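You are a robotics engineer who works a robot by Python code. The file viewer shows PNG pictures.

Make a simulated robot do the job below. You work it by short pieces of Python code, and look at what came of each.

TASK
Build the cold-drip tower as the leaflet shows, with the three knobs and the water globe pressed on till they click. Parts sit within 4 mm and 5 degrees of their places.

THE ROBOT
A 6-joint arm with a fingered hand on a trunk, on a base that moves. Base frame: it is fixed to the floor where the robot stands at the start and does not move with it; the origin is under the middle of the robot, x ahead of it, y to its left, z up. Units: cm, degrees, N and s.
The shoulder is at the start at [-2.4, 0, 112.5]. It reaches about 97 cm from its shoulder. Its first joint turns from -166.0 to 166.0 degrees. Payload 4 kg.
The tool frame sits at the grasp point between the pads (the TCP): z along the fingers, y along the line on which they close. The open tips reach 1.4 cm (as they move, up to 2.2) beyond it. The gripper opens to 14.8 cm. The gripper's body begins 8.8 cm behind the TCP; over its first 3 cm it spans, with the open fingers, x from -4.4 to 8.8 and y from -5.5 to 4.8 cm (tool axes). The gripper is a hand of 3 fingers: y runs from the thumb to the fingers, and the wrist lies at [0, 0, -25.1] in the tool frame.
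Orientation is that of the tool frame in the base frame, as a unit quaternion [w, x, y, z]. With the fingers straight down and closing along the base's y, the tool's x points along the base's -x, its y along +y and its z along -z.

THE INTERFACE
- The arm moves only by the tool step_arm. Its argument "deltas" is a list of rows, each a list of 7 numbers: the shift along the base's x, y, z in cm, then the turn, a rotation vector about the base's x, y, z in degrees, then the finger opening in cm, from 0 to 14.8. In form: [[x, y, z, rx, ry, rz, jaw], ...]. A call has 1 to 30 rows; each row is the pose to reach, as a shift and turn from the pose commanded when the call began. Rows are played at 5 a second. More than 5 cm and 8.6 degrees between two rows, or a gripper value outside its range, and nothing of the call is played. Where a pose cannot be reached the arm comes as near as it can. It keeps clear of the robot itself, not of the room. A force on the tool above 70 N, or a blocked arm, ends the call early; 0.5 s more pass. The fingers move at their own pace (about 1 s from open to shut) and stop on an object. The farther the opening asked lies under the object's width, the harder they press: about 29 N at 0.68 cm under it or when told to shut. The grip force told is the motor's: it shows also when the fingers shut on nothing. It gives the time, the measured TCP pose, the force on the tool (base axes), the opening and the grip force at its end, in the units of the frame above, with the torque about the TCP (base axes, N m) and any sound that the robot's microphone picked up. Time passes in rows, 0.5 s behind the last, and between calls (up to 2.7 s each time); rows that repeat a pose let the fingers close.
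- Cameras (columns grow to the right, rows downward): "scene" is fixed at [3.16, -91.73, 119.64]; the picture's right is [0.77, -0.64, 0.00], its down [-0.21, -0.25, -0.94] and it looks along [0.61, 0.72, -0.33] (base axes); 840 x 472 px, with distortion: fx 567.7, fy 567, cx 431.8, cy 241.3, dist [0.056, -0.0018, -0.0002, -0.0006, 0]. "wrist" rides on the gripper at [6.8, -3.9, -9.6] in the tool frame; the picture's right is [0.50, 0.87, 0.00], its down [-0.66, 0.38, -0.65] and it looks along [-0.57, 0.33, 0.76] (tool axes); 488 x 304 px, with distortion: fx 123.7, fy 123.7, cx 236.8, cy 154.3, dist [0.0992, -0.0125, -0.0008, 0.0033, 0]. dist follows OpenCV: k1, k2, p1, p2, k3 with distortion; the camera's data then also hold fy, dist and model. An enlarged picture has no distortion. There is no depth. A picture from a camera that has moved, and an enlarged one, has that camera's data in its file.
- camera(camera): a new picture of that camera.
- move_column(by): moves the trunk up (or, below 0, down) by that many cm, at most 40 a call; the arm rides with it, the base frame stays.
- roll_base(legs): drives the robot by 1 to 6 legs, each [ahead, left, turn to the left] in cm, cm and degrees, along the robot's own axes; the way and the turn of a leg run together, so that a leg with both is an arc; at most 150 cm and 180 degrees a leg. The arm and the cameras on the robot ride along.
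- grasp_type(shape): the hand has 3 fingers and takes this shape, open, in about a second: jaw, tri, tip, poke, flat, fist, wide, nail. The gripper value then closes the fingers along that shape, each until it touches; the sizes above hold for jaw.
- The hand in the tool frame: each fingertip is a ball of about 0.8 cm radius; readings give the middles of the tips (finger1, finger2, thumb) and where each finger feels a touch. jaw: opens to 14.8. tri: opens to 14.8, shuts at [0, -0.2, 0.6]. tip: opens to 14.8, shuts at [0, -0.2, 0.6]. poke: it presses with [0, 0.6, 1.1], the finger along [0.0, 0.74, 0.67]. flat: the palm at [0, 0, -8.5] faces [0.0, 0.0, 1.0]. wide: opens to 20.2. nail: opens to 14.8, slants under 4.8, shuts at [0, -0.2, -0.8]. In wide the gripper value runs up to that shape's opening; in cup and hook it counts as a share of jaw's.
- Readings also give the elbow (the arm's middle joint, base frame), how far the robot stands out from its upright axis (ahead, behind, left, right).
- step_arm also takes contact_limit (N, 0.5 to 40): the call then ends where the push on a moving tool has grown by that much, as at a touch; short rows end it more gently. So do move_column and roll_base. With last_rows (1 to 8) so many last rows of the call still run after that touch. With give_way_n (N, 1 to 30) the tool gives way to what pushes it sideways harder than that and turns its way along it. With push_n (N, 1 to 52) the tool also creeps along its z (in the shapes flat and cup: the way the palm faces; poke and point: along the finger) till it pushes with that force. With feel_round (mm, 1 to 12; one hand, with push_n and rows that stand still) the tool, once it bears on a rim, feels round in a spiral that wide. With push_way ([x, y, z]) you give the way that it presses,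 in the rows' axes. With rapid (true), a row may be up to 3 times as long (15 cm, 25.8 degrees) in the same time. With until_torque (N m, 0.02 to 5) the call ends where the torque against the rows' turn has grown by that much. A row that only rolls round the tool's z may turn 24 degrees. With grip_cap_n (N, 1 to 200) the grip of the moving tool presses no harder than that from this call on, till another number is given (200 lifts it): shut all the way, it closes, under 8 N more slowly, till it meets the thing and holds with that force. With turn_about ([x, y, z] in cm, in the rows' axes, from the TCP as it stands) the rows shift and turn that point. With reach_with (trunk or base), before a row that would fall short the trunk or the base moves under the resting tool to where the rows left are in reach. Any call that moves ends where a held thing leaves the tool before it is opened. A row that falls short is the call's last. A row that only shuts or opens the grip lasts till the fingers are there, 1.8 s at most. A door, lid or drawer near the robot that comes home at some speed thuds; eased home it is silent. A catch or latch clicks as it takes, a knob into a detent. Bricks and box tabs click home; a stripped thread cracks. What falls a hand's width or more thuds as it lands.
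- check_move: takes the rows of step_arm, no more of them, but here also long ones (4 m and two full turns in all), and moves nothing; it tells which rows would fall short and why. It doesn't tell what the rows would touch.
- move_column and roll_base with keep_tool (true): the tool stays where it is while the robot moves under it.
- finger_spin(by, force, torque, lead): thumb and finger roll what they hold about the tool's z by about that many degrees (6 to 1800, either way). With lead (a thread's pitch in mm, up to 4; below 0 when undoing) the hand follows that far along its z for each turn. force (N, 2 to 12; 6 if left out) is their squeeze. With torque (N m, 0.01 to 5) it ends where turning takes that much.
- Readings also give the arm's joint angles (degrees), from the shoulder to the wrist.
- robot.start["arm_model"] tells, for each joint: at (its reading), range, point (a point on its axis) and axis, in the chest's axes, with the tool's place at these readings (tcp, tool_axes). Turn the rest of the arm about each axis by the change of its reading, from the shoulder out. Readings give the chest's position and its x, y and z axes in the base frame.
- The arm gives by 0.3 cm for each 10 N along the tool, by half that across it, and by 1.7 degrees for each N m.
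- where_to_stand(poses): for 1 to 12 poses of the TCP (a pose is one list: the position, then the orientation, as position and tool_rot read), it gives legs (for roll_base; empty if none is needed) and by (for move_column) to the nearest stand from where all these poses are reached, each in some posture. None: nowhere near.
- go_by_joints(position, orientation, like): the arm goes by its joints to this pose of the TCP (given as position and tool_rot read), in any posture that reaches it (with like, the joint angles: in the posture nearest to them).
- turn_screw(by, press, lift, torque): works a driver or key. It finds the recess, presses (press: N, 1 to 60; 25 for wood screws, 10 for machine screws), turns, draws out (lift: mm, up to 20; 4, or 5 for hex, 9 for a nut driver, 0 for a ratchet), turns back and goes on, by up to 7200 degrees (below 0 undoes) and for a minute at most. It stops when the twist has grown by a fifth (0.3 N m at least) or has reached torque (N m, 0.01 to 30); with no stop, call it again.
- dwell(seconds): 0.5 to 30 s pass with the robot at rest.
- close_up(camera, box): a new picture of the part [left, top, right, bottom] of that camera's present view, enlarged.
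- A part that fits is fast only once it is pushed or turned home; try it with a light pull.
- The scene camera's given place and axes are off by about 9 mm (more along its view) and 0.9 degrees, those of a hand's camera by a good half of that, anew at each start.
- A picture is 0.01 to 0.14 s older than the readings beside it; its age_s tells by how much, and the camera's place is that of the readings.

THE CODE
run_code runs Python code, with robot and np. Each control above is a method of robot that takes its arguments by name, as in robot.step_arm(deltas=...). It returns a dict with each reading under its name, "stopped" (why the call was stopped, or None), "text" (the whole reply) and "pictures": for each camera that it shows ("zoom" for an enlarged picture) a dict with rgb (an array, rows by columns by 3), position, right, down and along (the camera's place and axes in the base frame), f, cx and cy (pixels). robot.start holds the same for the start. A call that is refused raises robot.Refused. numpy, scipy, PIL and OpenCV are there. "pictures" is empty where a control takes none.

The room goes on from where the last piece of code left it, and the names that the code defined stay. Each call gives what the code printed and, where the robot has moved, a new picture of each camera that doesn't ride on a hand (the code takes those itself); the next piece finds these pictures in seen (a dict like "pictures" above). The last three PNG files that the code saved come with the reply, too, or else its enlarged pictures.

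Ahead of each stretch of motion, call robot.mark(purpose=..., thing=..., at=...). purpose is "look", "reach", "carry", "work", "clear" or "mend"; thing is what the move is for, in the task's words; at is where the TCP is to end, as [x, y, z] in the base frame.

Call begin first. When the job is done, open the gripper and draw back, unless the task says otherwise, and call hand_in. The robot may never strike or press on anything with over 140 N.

Request:
begin()

```text
The code runs in /workdir/runs/start0.
t: 0.0
position: [38.41, 1.81, 102.76]
tool_rot: [-0.001, 0.0, 1.0, 0.0]
contact_force: [-0.5, 0.1, 0.8]
moment: [-0.02, -0.01, 0.01]
grip_width: 14.77
grasp_force: 0.2
shape: jaw
fingertips: [[7.08, 4.05, 0.58], [-7.06, 4.18, 0.6], [-0.04, -8.26, 0.67]]
joint angles: [-2.6, 6.2, 0.0, 117.9, -0.5, 48.3, -87.1]
elbow: [10.38, 0.47, 147.86]
trunk travel left (down, up): [-27.5, 4.2]
robot x, y, heading: [-0.2, 0.04, 0.1]
stands out: [46.8, 27.8, 34.2, 26.0]
chest position: [-5.41, -0.02, 113.05]
chest axes: [[0.9912, 0.0, -0.1322], [0.0, 1.0, 0.0], [0.1322, 0.0, 0.9912]]
at 0 s; pictures: scene
```

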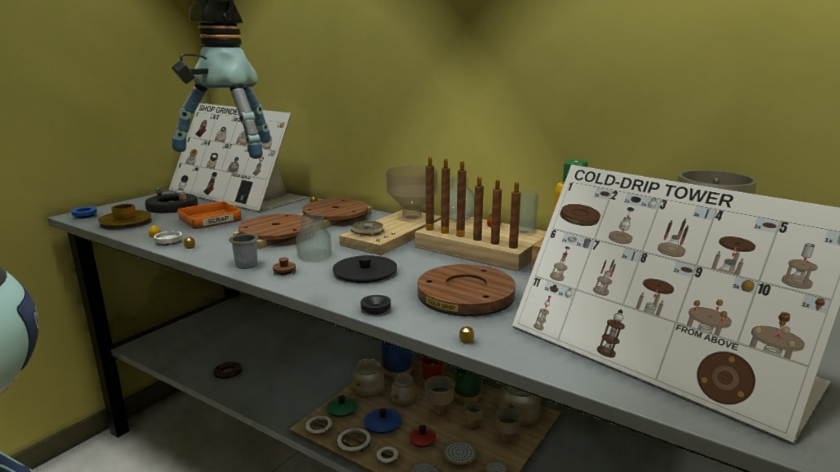

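```python
from PIL import Image
import cv2, json
print(robot.start.keys())
print(robot.start['arm_model'])
def save(p,name):
    Image.fromarray(p['rgb']).save(name)
def zoom(box,name,cam='scene'):
    r=robot.close_up(camera=cam,box=box)
    p=r['pictures']['zoom']
    save(p,name)
    return p
z=zoom([510,150,840,450],'z1.png')
print({k:(v if k!='rgb' else v.shape) for k,v in z.items()})
print({k:(v if k!='rgb' else v.shape) for k,v in robot.start['pictures']['scene'].items()})
z=zoom([545,175,700,265],'z2.png')
z=zoom([685,200,840,290],'z3.png')
```

```text
dict_keys(['stopped', 'text', 't', 'position', 'tool_rot', 'contact_force', 'moment', 'grip_width', 'grasp_force', 'shape', 'fingertips', 'joint angles', 'elbow', 'trunk travel left (down, up)', 'robot x, y, heading', 'stands out', 'chest position', 'chest axes', 'pictures', 'arm_model'])
{'at': [-2.64, 6.22, 0.0, 117.88, -0.47, 48.3, -87.08], 'range': [[-164.0, 164.0], [-84.0, 118.0], [0.0, 0.0], [2.0, 147.0], [-164.0, 164.0], [-115.0, 115.0], [-172.0, 172.0]], 'point': [[3.0, 0.0, -16.75], [3.0, 0.0, 0.0], [4.22, 0.06, 11.17], [10.83, 0.36, 36.81], [22.11, 0.88, 33.76], [41.54, 1.78, 20.58], [42.47, 1.78, 13.64]], 'axis': [[0.0, 0.0, -1.0], [-0.0461, 0.9989, 0.0], [0.0, 0.0, 0.0], [-0.0461, 0.9989, 0.0], [0.8272, 0.0381, -0.5607], [-0.0506, 0.9987, -0.0068], [0.1324, 0.0, -0.9912]], 'slides': [False, False, False, False, False, False, False], 'tcp': [44.86, 1.78, -4.27], 'tool_axes': [[-0.9912, -0.0001, -0.1324], [-0.0001, 1.0, 0.0], [0.1324, 0.0, -0.9912]]}
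{'position': array([  3.16, -91.73, 119.64]), 'right': array([ 0.7657, -0.6432,  0.    ]), 'down': array([-0.2109, -0.2511, -0.9447]), 'along': array([ 0.6076,  0.7234, -0.3279]), 'f': 902.3, 'cx': 164.6, 'cy': 144.9, 'age_s': 0.089, 'rgb': (475, 840, 3)}
{'position': array([  3.16, -91.73, 119.64]), 'right': array([ 0.7657, -0.6432,  0.    ]), 'down': array([-0.2109, -0.2511, -0.9447]), 'along': array([ 0.6076,  0.7234, -0.3279]), 'f': 567.7, 'cx': 431.8, 'cy': 241.3, 'fy': 567.0, 'dist': array([ 0.056 , -0.0018, -0.0002, -0.0006,  0.    ]), 'model': 'radial', 'age_s': 0.089, 'rgb': (472, 840, 3)}
at 0 s; pictures: z1.png, z2.png, z3.png
```

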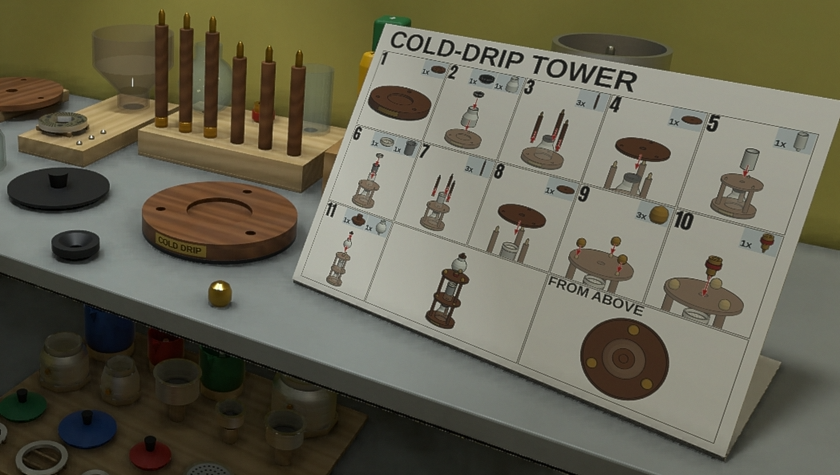

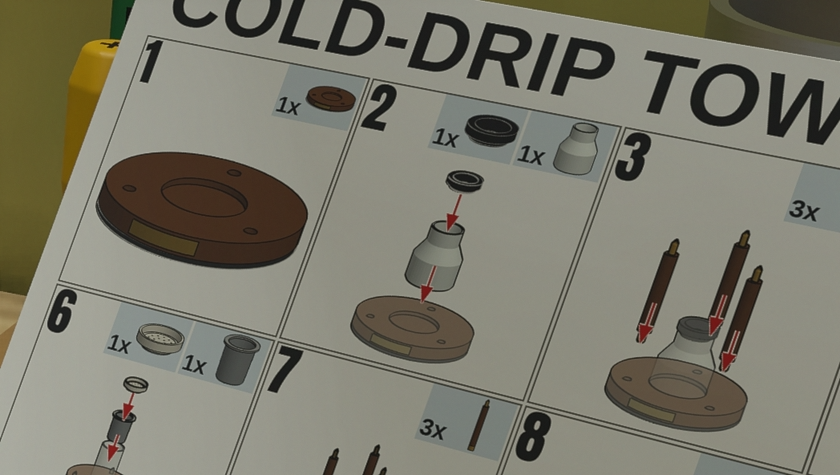

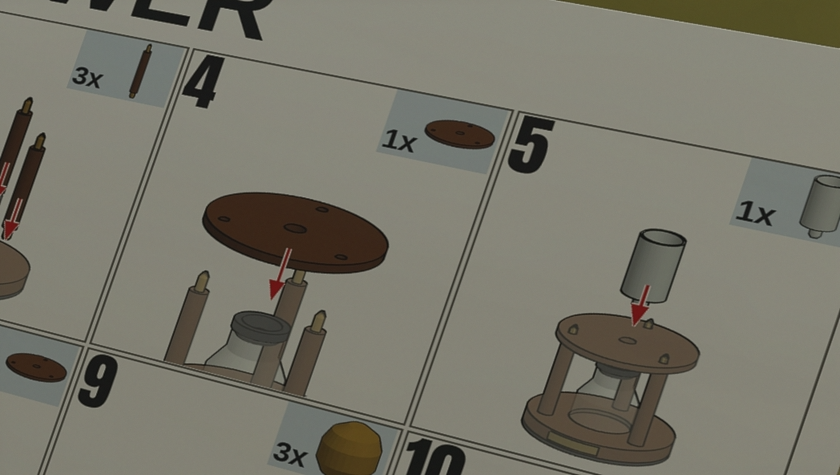

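```python
z=zoom([530,220,660,300],'z1.png')
z=zoom([620,250,760,340],'z2.png')
z=zoom([515,270,655,370],'z3.png')
```

```text
at 0 s; pictures: z1.png, z2.png, z3.png
```

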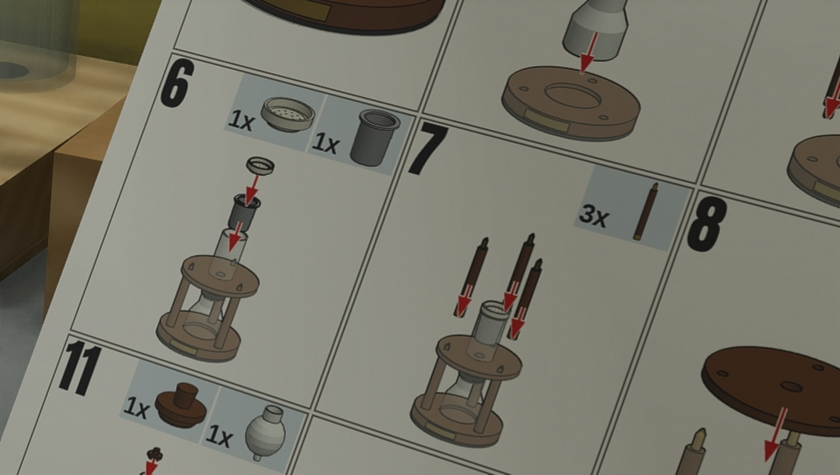

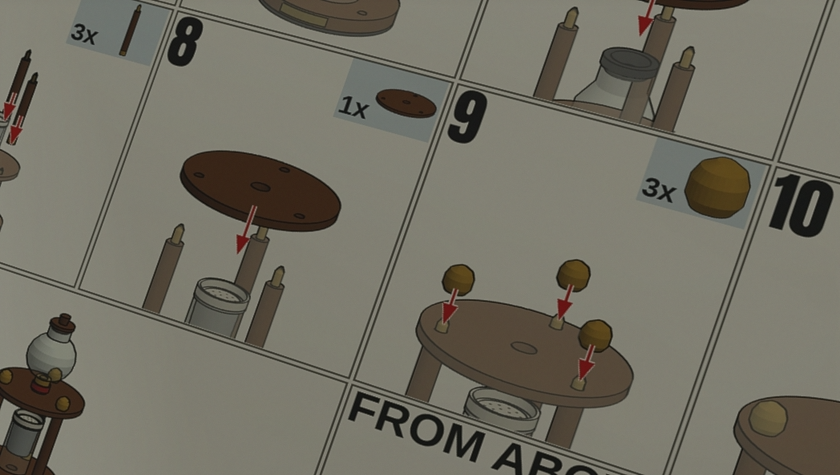

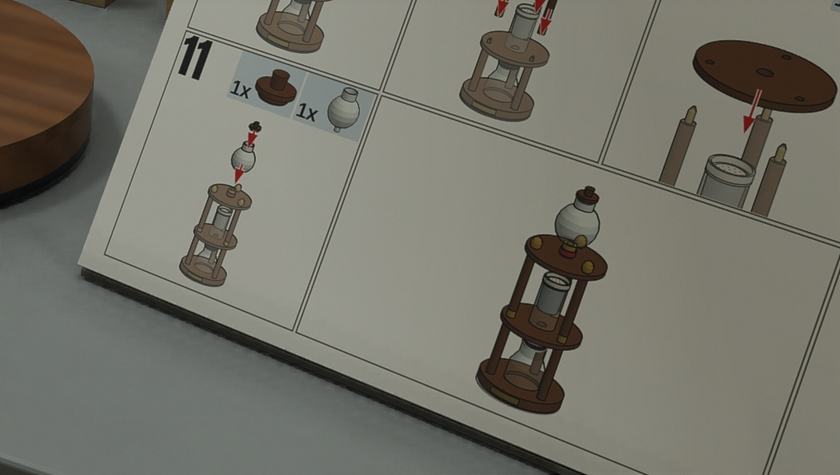

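```python
z=zoom([700,265,840,365],'z1.png')
z=zoom([660,320,800,420],'z2.png')
z=zoom([570,295,660,365],'z3.png')
```

```text
at 0 s; pictures: z1.png, z2.png, z3.png
```

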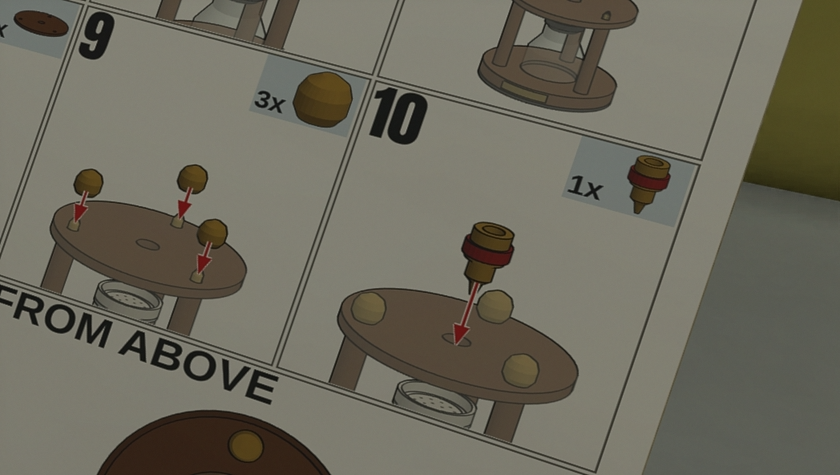

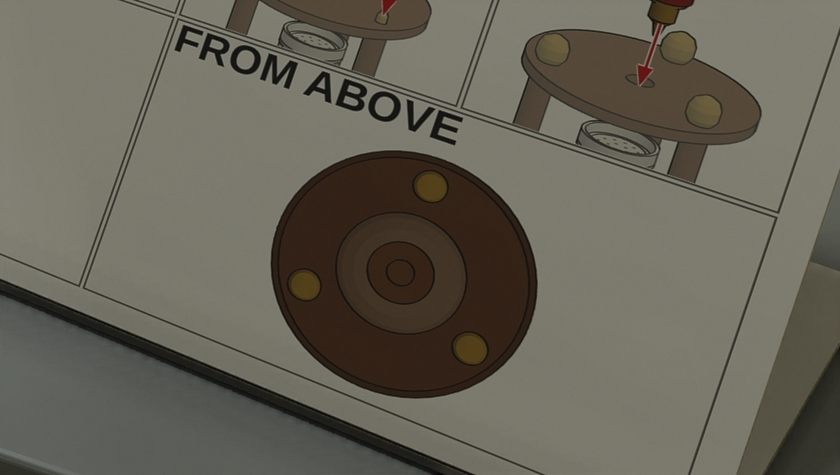

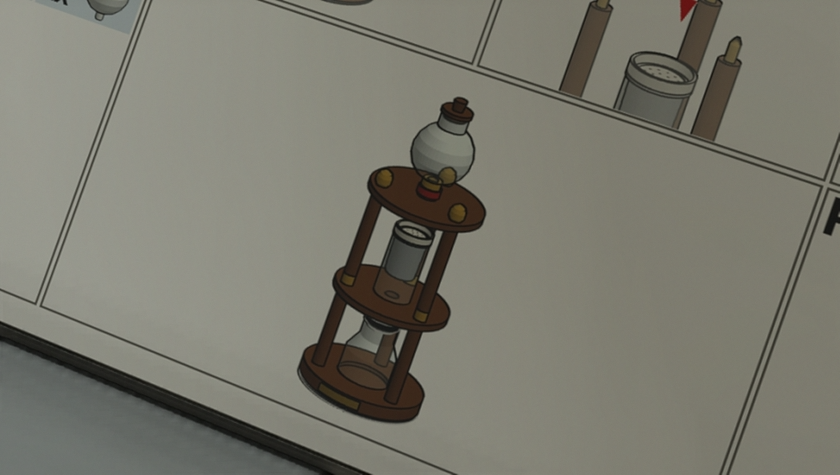

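```python
z=zoom([40,170,260,290],'z1.png')
z=zoom([215,180,415,300],'z2.png')
z=zoom([370,140,580,280],'z3.png')
```

```text
at 0 s; pictures: z1.png, z2.png, z3.png
```

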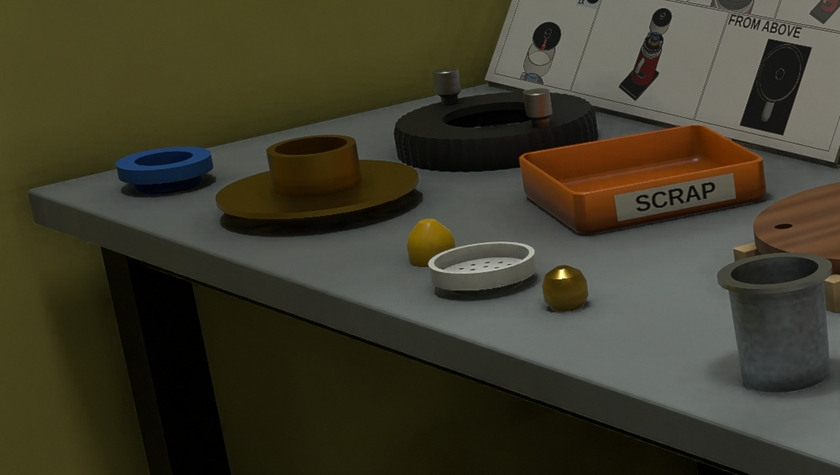

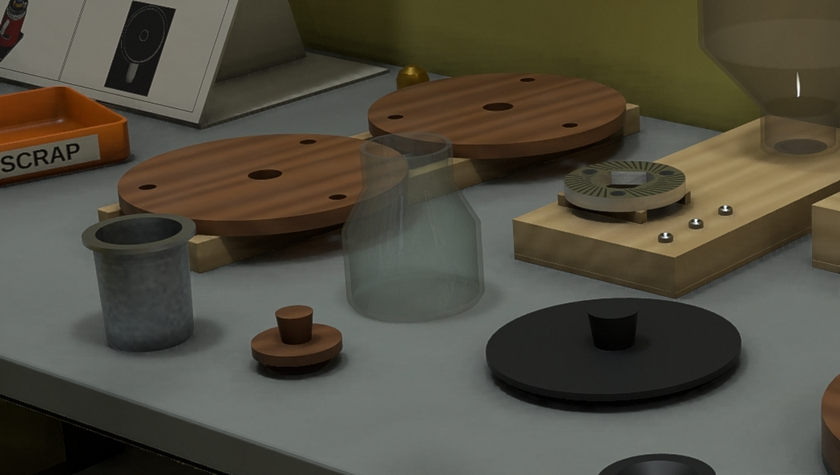

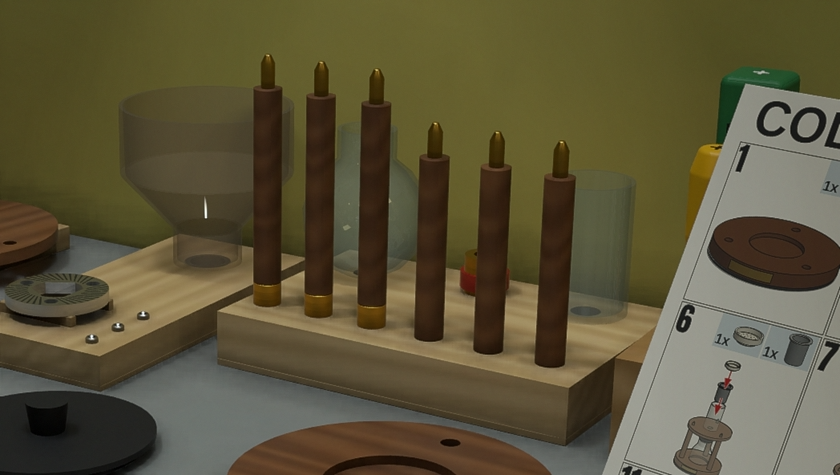

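```python
r=robot.camera(camera='wrist'); w0=r['pictures']['wrist']
print({k:(v if k!='rgb' else v.shape) for k,v in w0.items()})
Image.fromarray(w0['rgb']).resize((1464,912),Image.LANCZOS).save('z1.png')
z=zoom([135,210,215,260],'z2.png')
z=zoom([350,255,530,355],'z3.png')
```

```text
{'position': array([ 31.88,  -2.08, 112.52]), 'right': array([-0.5005,  0.8658, -0.0011]), 'down': array([0.6545, 0.3792, 0.654 ]), 'along': array([ 0.5667,  0.3265, -0.7565]), 'f': 123.7, 'cx': 236.8, 'cy': 154.3, 'fy': 123.7, 'dist': array([ 0.0992, -0.0125, -0.0008,  0.0033,  0.    ]), 'model': 'radial', 'age_s': 0.045, 'rgb': (304, 488, 3)}
at 0 s; pictures: z1.png, z2.png, z3.png
```

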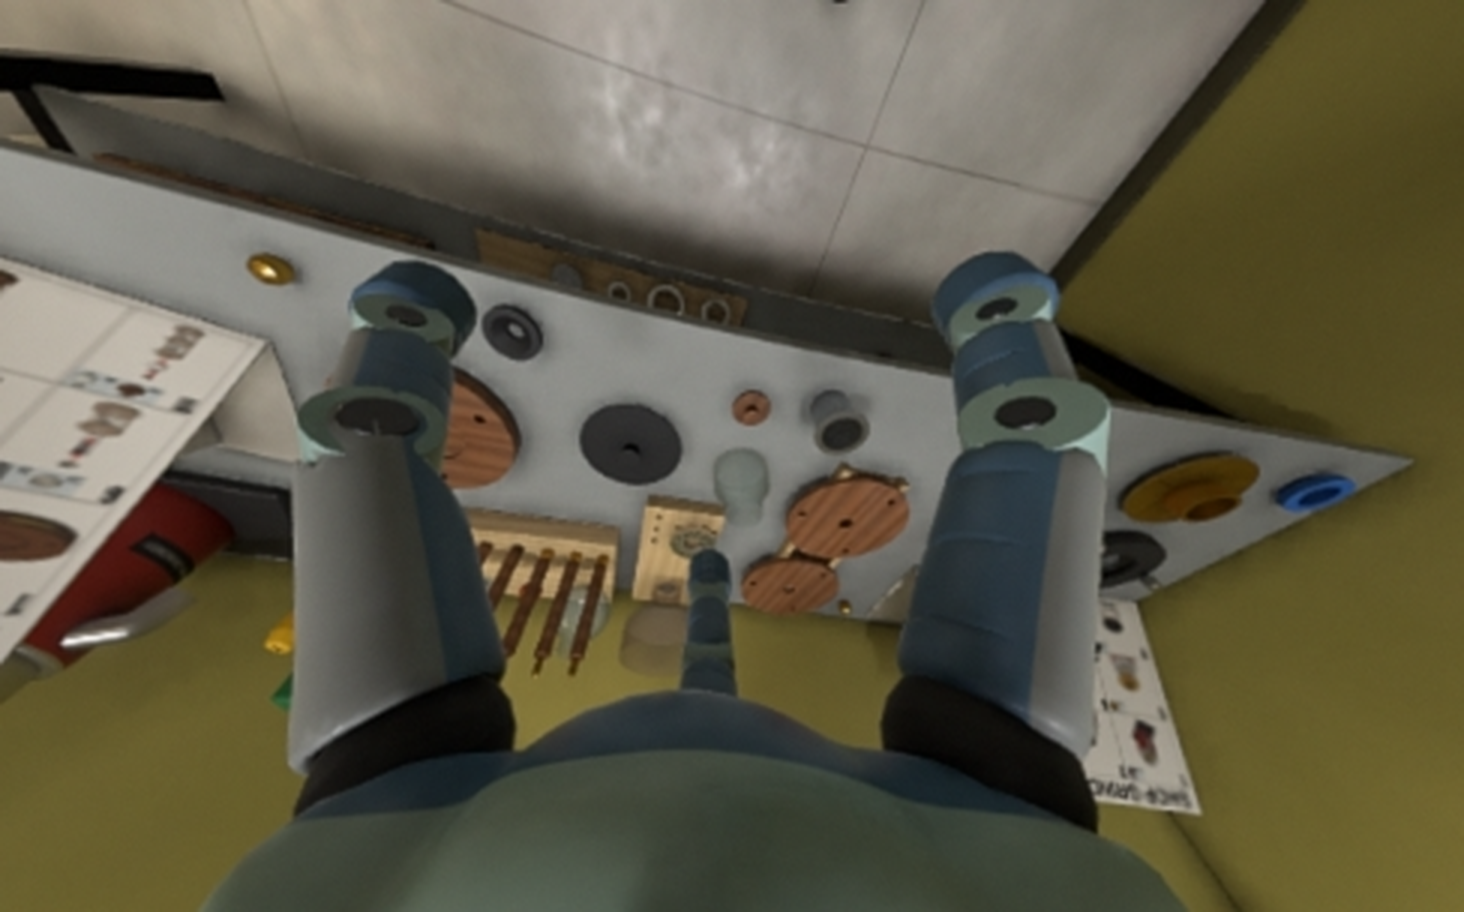

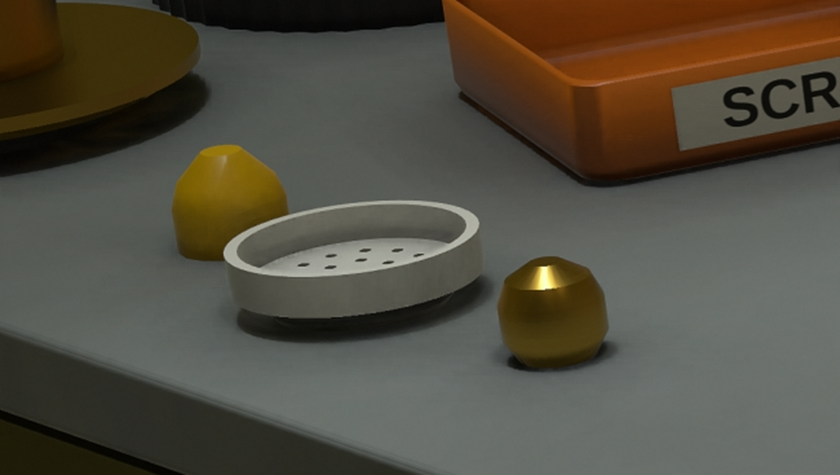

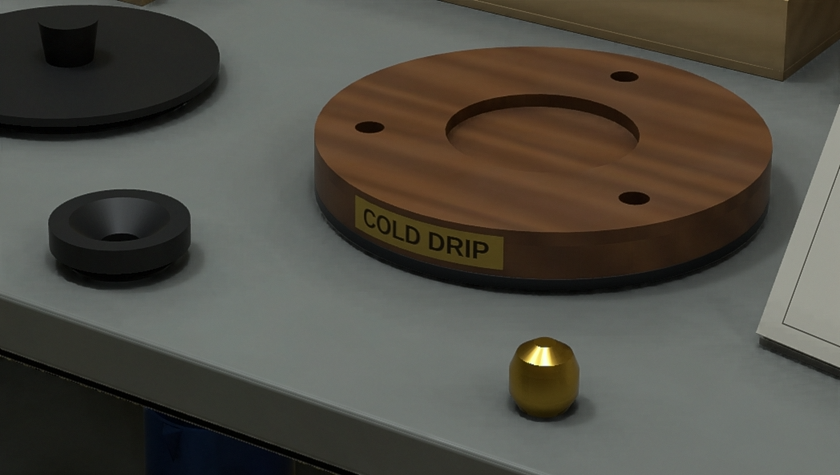

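```python
PICS={}
def ray(p,u,v):
    if 'dist' in p and p.get('dist') is not None:
        K=np.array([[p['f'],0,p['cx']],[0,p.get('fy',p['f']),p['cy']],[0,0,1.]])
        x,y=cv2.undistortPointsIter(np.array([[[u,v]]],float),K,np.array(p['dist'],float),None,None,(3,100,1e-9))[0,0]
    else:
        x=(u-p['cx'])/p['f']; y=(v-p['cy'])/p['f']
    d=np.array(p['right'])*x+np.array(p['down'])*y+np.array(p['along'])
    return np.array(p['position'],float), d/np.linalg.norm(d)
def onz(p,u,v,z):
    o,d=ray(p,u,v); return o+d*(z-o[2])/d[2]
def tri(rays):
    A=np.zeros((3,3));b=np.zeros(3)
    for o,d in rays:
        M=np.eye(3)-np.outer(d,d);A+=M;b+=M@o
    X=np.linalg.solve(A,b)
    return X,[np.linalg.norm(np.cross(X-o,d)) for o,d in rays]
def proj(p,X):
    X=np.atleast_2d(np.array(X,float))-np.array(p['position'])
    x=X@p['right']/(X@p['along']); y=X@p['down']/(X@p['along'])
    if 'dist' in p and p.get('dist') is not None:
        k1,k2,p1,p2,k3=p['dist']; r2=x*x+y*y; s=1+k1*r2+k2*r2**2+k3*r2**3
        x,y=x*s+2*p1*x*y+p2*(r2+2*x*x), y*s+p1*(r2+2*y*y)+2*p2*x*y
    return np.stack([x*p['f']+p['cx'],y*p.get('fy',p['f'])+p['cy']],1)
PICS['w0a']=zoom([150,85,250,165],'z1.png','wrist')
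PICS['w0b']=zoom([220,120,320,215],'z2.png','wrist')
PICS['w0c']=zoom([140,155,240,235],'z3.png','wrist')
for k in ['w0a','w0b','w0c']:
    print({kk:(v if kk!='rgb' else v.shape) for kk,v in PICS[k].items()})
s0=robot.start['pictures']['scene']
for n,a,b in [('knobA',(467,334),(270/3,269/3)),('lid',(284,260),(751/3,411/3)),('blacklid',(365,259),(631/3,450/3)),('collar',(375,301),(514/3,331/3)),('plate1',(273,225),(846/3,523/3)),('plate2',(335,207),(790/3,590/3)),('corner',(48,218),(1414/3,462/3)),('post1',(430,157),(575/3,673/3))]:
    print(n,tri([ray(s0,*a),ray(w0,*b)]))
```

```text
{'position': array([ 31.88,  -2.08, 112.52]), 'right': array([-0.5005,  0.8658, -0.0011]), 'down': array([0.6545, 0.3792, 0.654 ]), 'along': array([ 0.5667,  0.3265, -0.7565]), 'f': 489.3, 'cx': 383.5, 'cy': 265.8, 'age_s': 0.045, 'rgb': (308, 488, 3)}
{'position': array([ 31.88,  -2.08, 112.52]), 'right': array([-0.5005,  0.8658, -0.0011]), 'down': array([0.6545, 0.3792, 0.654 ]), 'along': array([ 0.5667,  0.3265, -0.7565]), 'f': 408.5, 'cx': 140.4, 'cy': 112.1, 'age_s': 0.045, 'rgb': (308, 488, 3)}
{'position': array([ 31.88,  -2.08, 112.52]), 'right': array([-0.5005,  0.8658, -0.0011]), 'down': array([0.6545, 0.3792, 0.654 ]), 'along': array([ 0.5667,  0.3265, -0.7565]), 'f': 494.4, 'cx': 422.7, 'cy': -3.0, 'age_s': 0.045, 'rgb': (308, 488, 3)}
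knobA (array([ 61.46139329, -30.94347966,  73.79144647]), [np.float64(0.45238070404894937), np.float64(0.45238070404895014)])
lid (array([50.38732429, 13.36701509, 76.71846978]), [np.float64(0.6797017583547819), np.float64(0.679701758354791)])
blacklid (array([63.87148213,  3.82678481, 75.92030906]), [np.float64(1.1087485433617437), np.float64(1.108748543361741)])
collar (array([ 55.83521702, -11.94565035,  74.57132679]), [np.float64(0.6917997955169838), np.float64(0.6917997955169695)])
plate1 (array([58.76002717, 35.4646142 , 77.44651173]), [np.float64(0.4010607978734823), np.float64(0.40106079787350185)])
plate2 (array([79.15559393, 41.19609686, 76.57351066]), [np.float64(0.9936099954604539), np.float64(0.9936099954604429)])
corner (array([20.15619804, 81.79592102, 75.73324007]), [np.float64(0.5187346214930738), np.float64(0.518734621493074)])
post1 (array([86.89160107,  9.14784264, 93.7935897 ]), [np.float64(1.1213283231186328), np.float64(1.1213283231186433)])
at 0 s; pictures: z1.png, z2.png, z3.png
```

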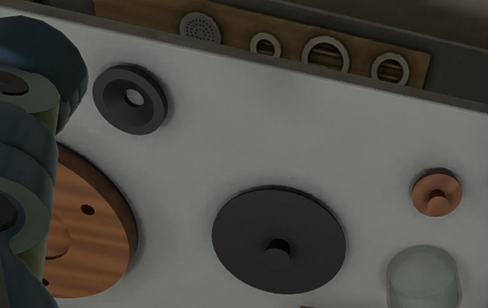

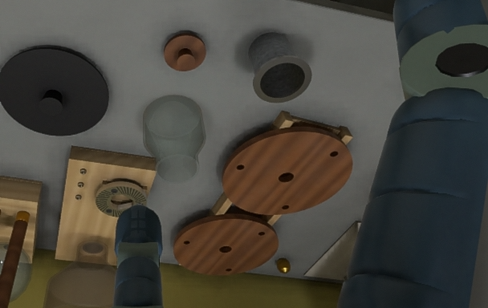

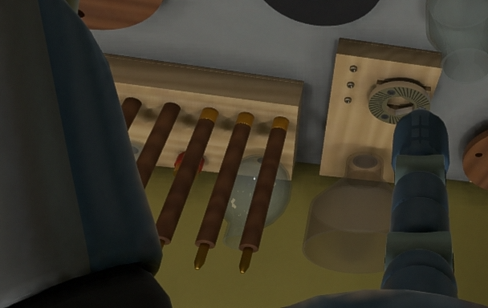

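```python
import pickle
def zs(name,cx,cy,w=140,cam='scene'):
    h=w*(472/840 if cam=='scene' else 304/488)
    W,H=(840,472) if cam=='scene' else (488,304)
    cx=min(max(cx,w/2),W-w/2); cy=min(max(cy,h/2),H-h/2)
    r=robot.close_up(camera=cam,box=[int(round(cx-w/2)),int(round(cy-h/2)),int(round(cx+w/2)),int(round(cy+h/2))])
    p=r['pictures']['zoom']; p['cam']=cam; PICS[name]=p; return p
for k in ['w0a','w0b','w0c']: PICS[k]['cam']='wrist'
s0['cam']='scene'; w0['cam']='wrist'; PICS['s0']=s0; PICS['w0']=w0
for n,c in dict(base=(467,290),collar=(375,285),carafe=(295,243),plates=(305,218),knobs=(165,232),posttop=(475,185),postbot=(475,235),hand=(222,125),board=(385,225),corner=(100,212),knobA=(490,325),basket=(255,250)).items():
    zs('s_'+n,*c,w=140 if n!='plates' else 150)
for n in ['base','plates','hand']: save(PICS['s_'+n],'z_%s.png'%n)
print({k:(v if k!='rgb' else v.shape) for k,v in PICS['s_base'].items()})
```

```text
{'position': array([  3.16, -91.73, 119.64]), 'right': array([ 0.7657, -0.6432,  0.    ]), 'down': array([-0.2109, -0.2511, -0.9447]), 'along': array([ 0.6076,  0.7234, -0.3279]), 'f': 3411.5, 'cx': 208.9, 'cy': -55.6, 'age_s': 0.089, 'rgb': (475, 840, 3), 'cam': 'scene'}
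at 0 s; pictures: z_base.png, z_plates.png, z_hand.png
```

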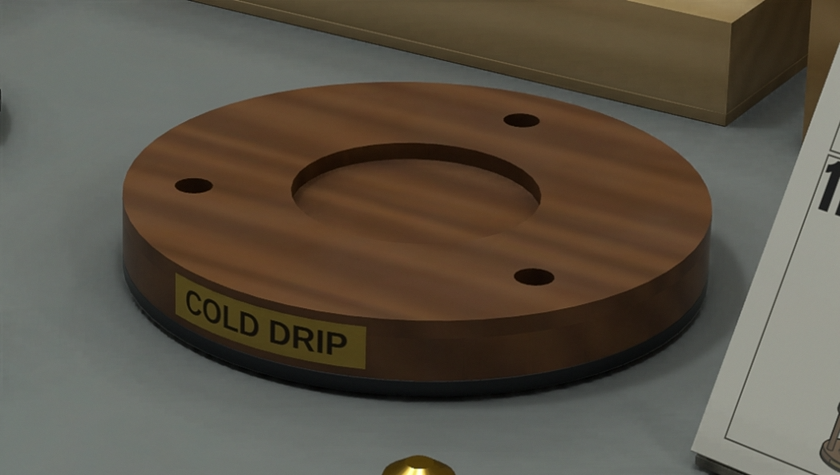

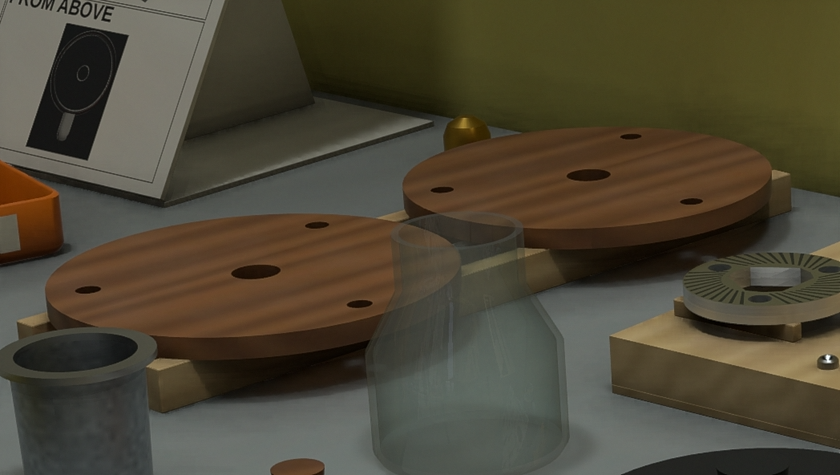

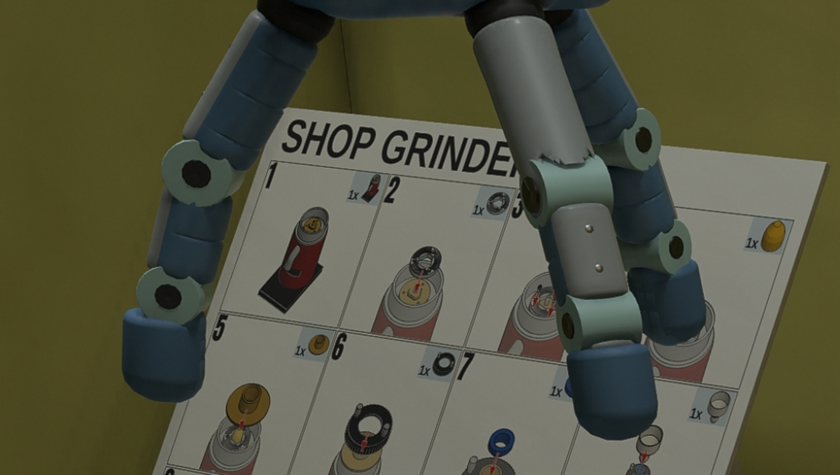

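```python
for n in ['posttop','postbot','carafe']: save(PICS['s_'+n],'z_%s.png'%n)
```

```text
at 0 s; pictures: z_posttop.png, z_postbot.png, z_carafe.png
```

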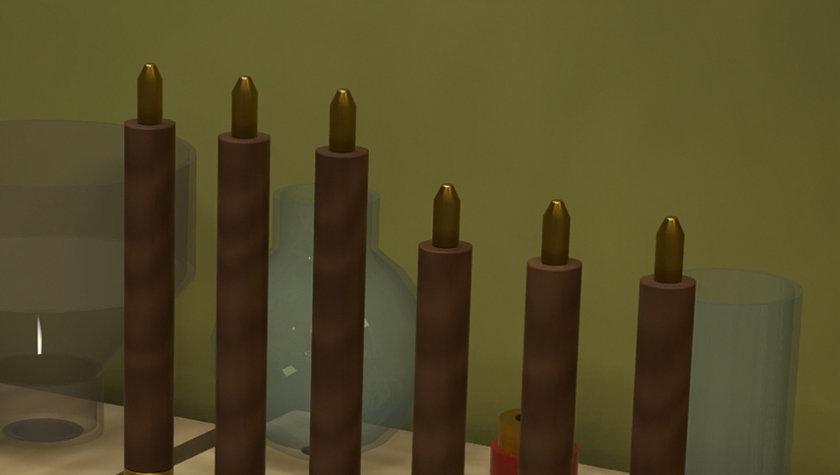

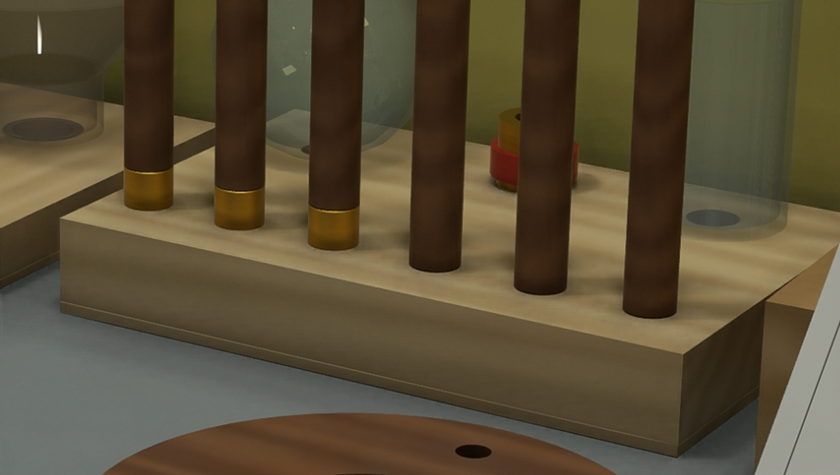

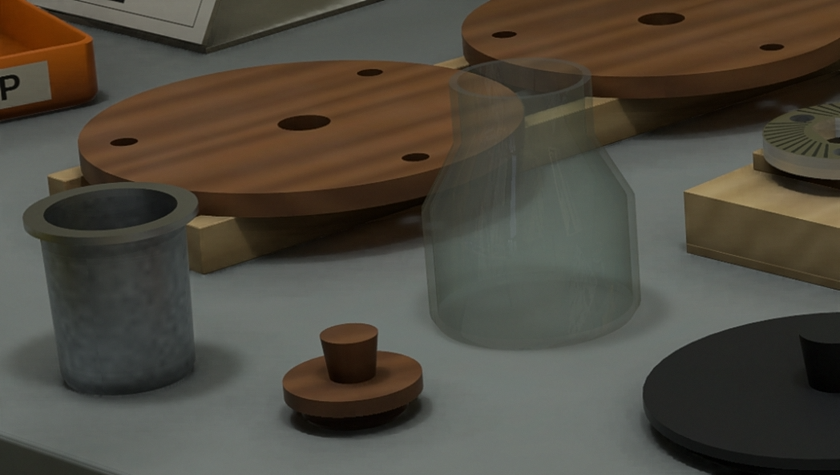

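```python
def show(p,name,k=2):
    im=Image.fromarray(p['rgb']); im.resize((im.width*k,im.height*k),Image.BICUBIC).save(name)
zs('w0_plates',275,180,84,'wrist'); zs('w0_base',180,130,84,'wrist'); zs('w0_posts',190,196,84,'wrist')
zs('w0_knobA',90,100,84,'wrist'); zs('w0_corner',440,165,84,'wrist'); zs('w0_carafe',255,150,84,'wrist')
for n in ['plates','base','posts']: show(PICS['w0_'+n],'z_%s.png'%n)
```

```text
at 0 s; pictures: z_plates.png, z_base.png, z_posts.png
```

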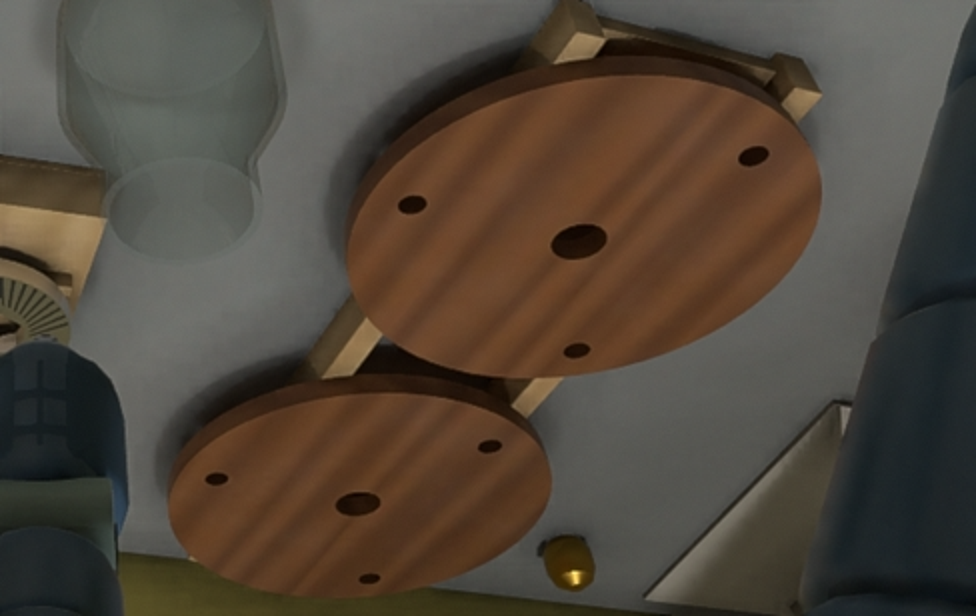

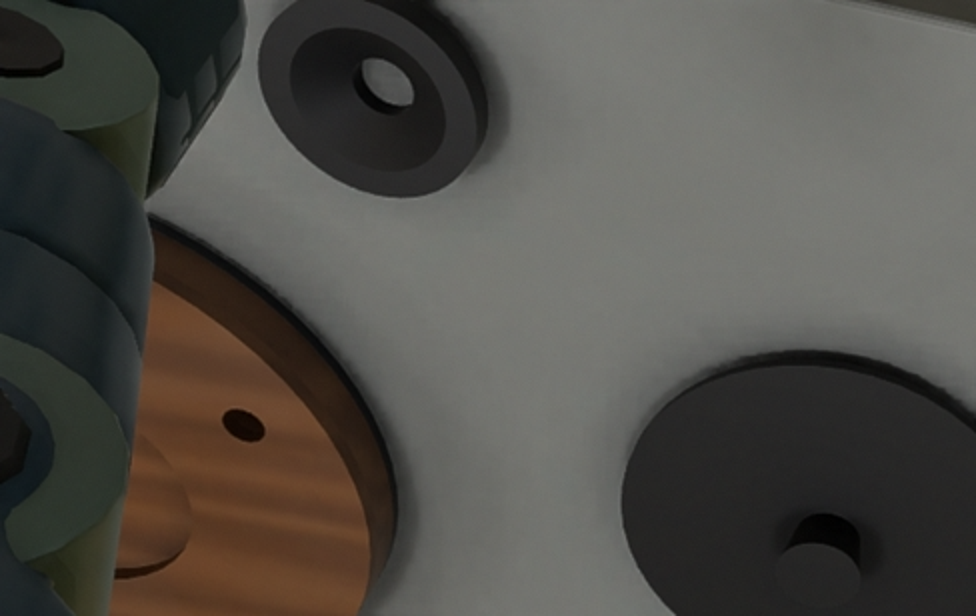

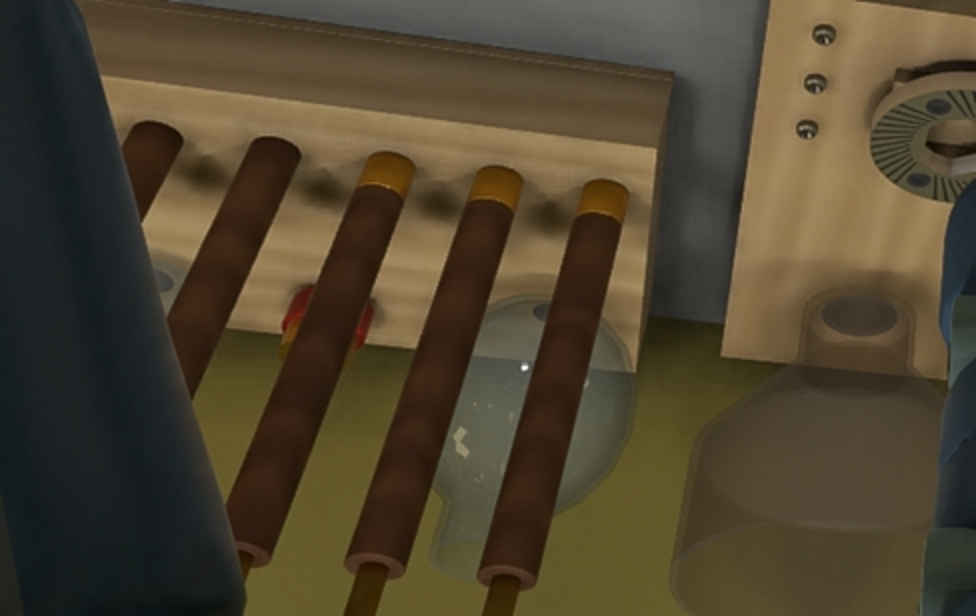

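```python
for n in ['knobA','corner','carafe']: show(PICS['w0_'+n],'z_%s.png'%n)
```

```text
at 0 s; pictures: z_knobA.png, z_corner.png, z_carafe.png
```

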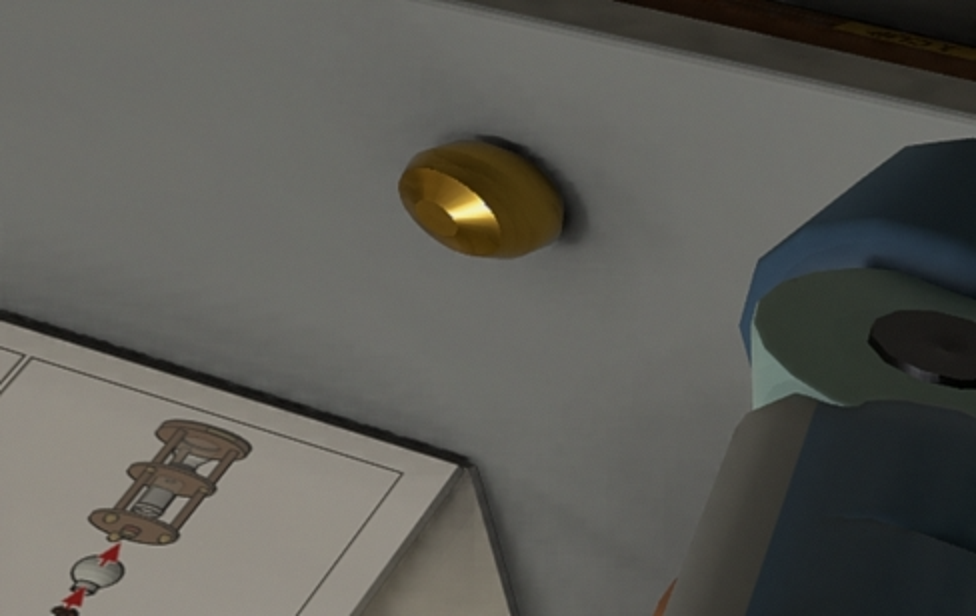

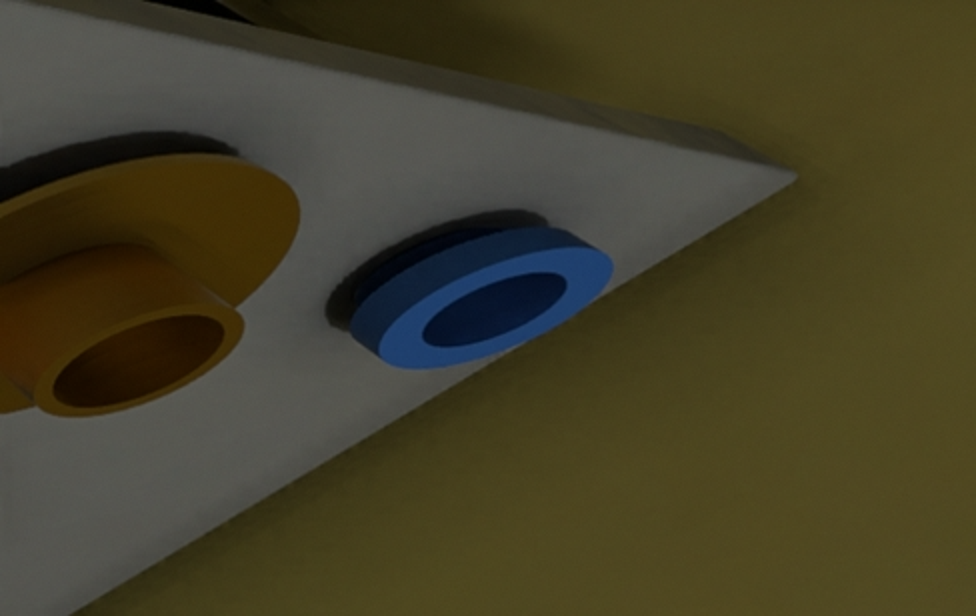

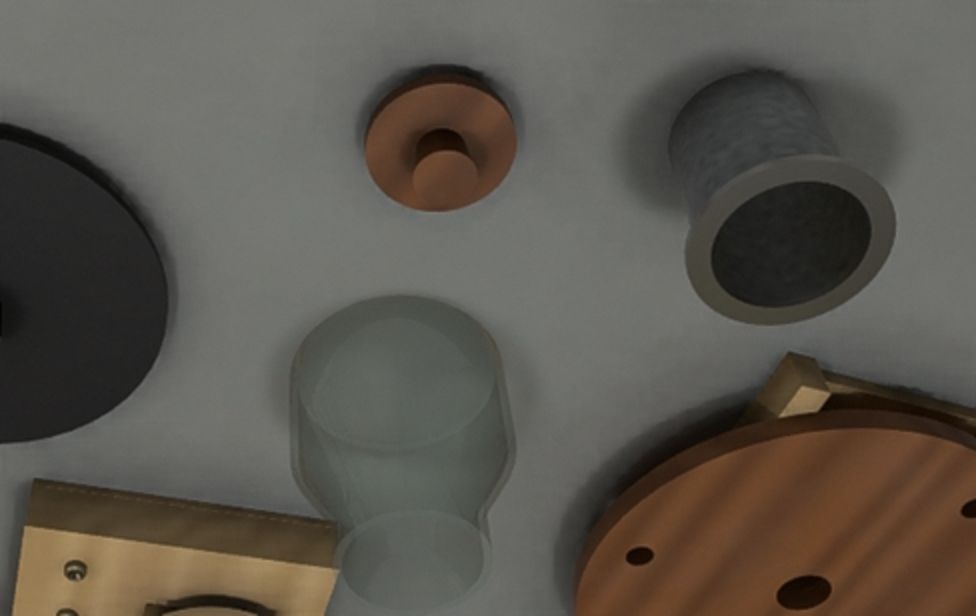

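```python
for n in ['knobA','corner','collar']: save(PICS['s_'+n],'z_%s.png'%n)
```

```text
at 0 s; pictures: z_knobA.png, z_corner.png, z_collar.png
```

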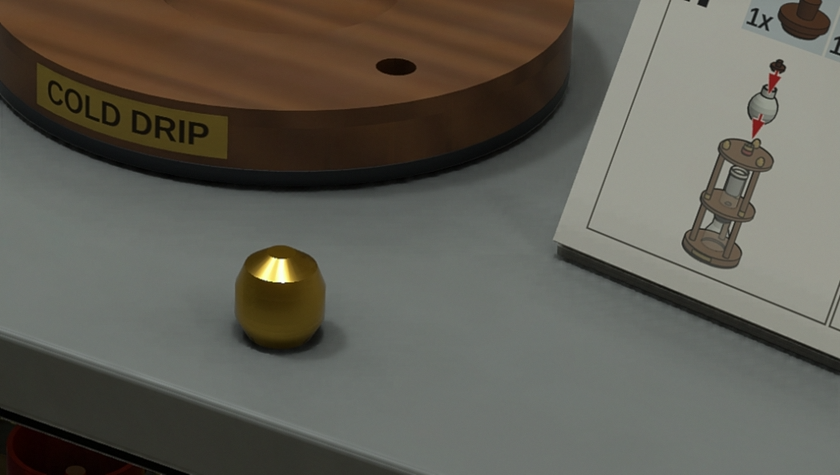

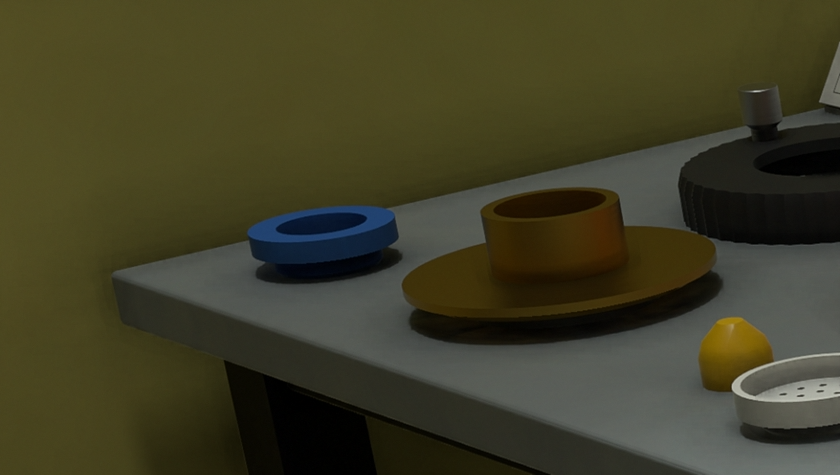

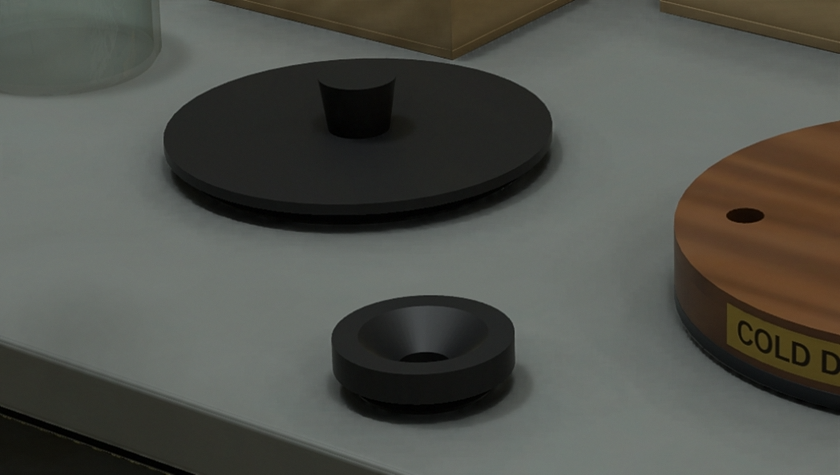

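```python
from scipy.optimize import least_squares
from scipy.spatial.transform import Rotation as Rot
OBS=[]
def ob(pic,k=1,**pts):
    for n,(u,v) in pts.items():
        OBS[:]=[o for o in OBS if not(o[0]==pic and o[1]==n)]
        OBS.append((pic,n,(u+.5)/k-.5,(v+.5)/k-.5))
ob('s_plates',p1=(255.5,271.5),p1a=(88,289.5),p1b=(316.5,225),p1c=(359.5,303.5),p2=(588.5,174.5),p2a=(441.5,189.5),p2b=(630.5,136),p2c=(691.5,201),knobC=(465,118))
ob('w0_plates',2,p1=(579,241),p1a=(753.5,156),p1b=(577,350.5),p1c=(412,204.5),p2=(358,503.5),p2a=(490,446),p2b=(369.5,578.5),p2c=(216.5,479),knobC=(573,582))
ob('s_base',bL=(193.5,185.5),bB=(521.5,120),bR=(534,276.5))
ob('w0_base',2,bL=(243.5,425),blid=(820,577),collar=(367,98))
ob('s_collar',blid=(357,75),collar=(423,333))
ob('s_knobA',knobA=(280,251),leaf=(587,228.5)); ob('w0_knobA',2,knobA=(435,218),leaf=(403,473))
ob('s_corner',blue=(322,223),brown=(552,203),tcorner=(113,272)); ob('w0_corner',2,blue=(495,309),brown=(138,361),tcorner=(797,177))
ob('s_carafe',lid=(349,332),basket=(111,208),carafe=(521,78)); ob('w0_carafe',2,lid=(445,180),basket=(790,241),carafe=(413,560))
ob('s_postbot',rackTL=(60,218),rackBL=(60,312)); ob('w0_posts',2,rackTL=(657,149),rackBL=(673,71),L1=(507,577),L2=(375,566))
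ob('s_posttop',L1=(150,122.5),L2=(244,136))
CAL={'scene':np.zeros(6),'wrist':np.zeros(6)}
def cor(p,c=None):
    c=CAL[p['cam']] if c is None else c
    R=np.array([p['right'],p['down'],p['along']]).T
    U,_,Vt=np.linalg.svd(R); R=U@Vt
    R2=R@Rot.from_rotvec(np.radians(c[3:])).as_matrix()
    q=dict(p); q['position']=np.array(p['position'])+R@c[:3]+p.get('shift',0); q['right'],q['down'],q['along']=R2.T
    return q
SAMEZ=[['p1','p1a','p1b','p1c','p2','p2a','p2b','p2c'],['bL','bB','bR'],['L1','L2'],['knobA','knobC'],['tcorner','rackBL']]
VERT=[('rackTL','rackBL')]
PT={}
def ba(verbose=True):
    names=sorted(set(o[1] for o in OBS))
    for n in names:
        if n not in PT:
            rs=[ray(cor(PICS[o[0]]),o[2],o[3]) for o in OBS if o[1]==n]
            PT[n]=tri(rs)[0] if len(rs)>1 else rs[0][0]+rs[0][1]*(76-rs[0][0][2])/rs[0][1][2]
    x0=np.concatenate([CAL['scene'],CAL['wrist']]+[PT[n] for n in names])
    def res(x):
        c={'scene':x[:6],'wrist':x[6:12]}; P={n:x[12+3*i:15+3*i] for i,n in enumerate(names)}
        cp={k:cor(PICS[k],c[PICS[k]['cam']]) for k in set(o[0] for o in OBS)}
        r=[(proj(cp[o[0]],P[o[1]])[0]-o[2:4])/1.0 for o in OBS]
        r=list(np.concatenate(r))
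        r+=list(x[:6]/[.45,.45,.7,.5,.5,.5])+list(x[6:12]/[.3,.3,.3,.3,.3,.3])
        for g in SAMEZ:
            for n in g[1:]: r.append((P[n][2]-P[g[0]][2])/.03)
        for a,b in VERT: r+=list((P[a]-P[b])[:2]/.03)
        return np.array(r)
    s=least_squares(res,x0,loss='soft_l1')
    x=s.x; CAL['scene']=x[:6]; CAL['wrist']=x[6:12]
    cov=np.linalg.inv(s.jac.T@s.jac); sd=np.sqrt(np.diag(cov))
    for i,n in enumerate(names):
        PT[n]=x[12+3*i:15+3*i]
        if verbose: print(n,PT[n].round(2),sd[12+3*i:15+3*i].round(2))
    r=res(x)[:2*len(OBS)].reshape(-1,2)
    print('CAL',CAL['scene'].round(2),CAL['wrist'].round(2),sd[:12].round(2)); print('rms',np.sqrt((r**2).mean()),[(o[0],o[1],e.round(1)) for o,e in zip(OBS,r) if np.abs(e).max()>2])
ba()
```

```text
L1 [86.09  8.47 91.25] [0.64 0.46 0.41]
L2 [87.35  4.38 91.25] [0.64 0.45 0.41]
bB [ 80.22 -16.02  74.51] [0.59 0.43 0.48]
bL [ 68.07 -13.23  74.51] [0.48 0.37 0.47]
bR [ 71.76 -25.14  74.51] [0.5  0.41 0.48]
basket [46.43 23.3  78.25] [0.41 0.47 0.46]
blid [64.71  4.37 74.89] [0.47 0.39 0.48]
blue [27.36 84.83 73.94] [0.57 1.04 0.51]
brown [34.34 72.24 76.46] [0.54 0.92 0.49]
carafe [60.86 19.4  81.22] [0.48 0.47 0.45]
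collar [ 56.12 -12.25  73.57] [0.4  0.34 0.48]
knobA [ 61.23 -31.26  74.33] [0.43 0.39 0.47]
knobC [81.29 57.19 74.33] [0.77 0.85 0.47]
leaf [ 70.77 -33.95  72.92] [0.5  0.43 0.48]
lid [51.27 14.95 74.86] [0.42 0.43 0.48]
p1 [60.53 38.22 74.82] [0.53 0.59 0.48]
p1a [53.72 40.45 74.82] [0.5  0.6  0.48]
p1b [65.86 43.04 74.82] [0.58 0.64 0.48]
p1c [62.06 31.2  74.82] [0.52 0.54 0.48]
p2 [80.06 42.39 74.82] [0.69 0.67 0.48]
p2a [73.2  44.6  74.82] [0.64 0.67 0.48]
p2b [85.38 47.2  74.82] [0.75 0.72 0.48]
p2c [81.58 35.37 74.82] [0.68 0.62 0.48]
rackBL [82.18  9.25 71.81] [0.62 0.46 0.5 ]
rackTL [82.18  9.25 75.78] [0.62 0.46 0.48]
tcorner [19.66 90.29 71.81] [0.6  1.08 0.5 ]
CAL [ 0.18  0.35  0.41 -0.55 -0.27 -0.32] [ 0.06  0.06 -0.15  0.03 -0.12  0.33] [0.43 0.37 0.78 0.1  0.25 0.13 0.3  0.29 0.33 0.24 0.18 0.22]
rms 0.33601749338753284 []
at 0 s; pictures: none, as the robot has not moved
```

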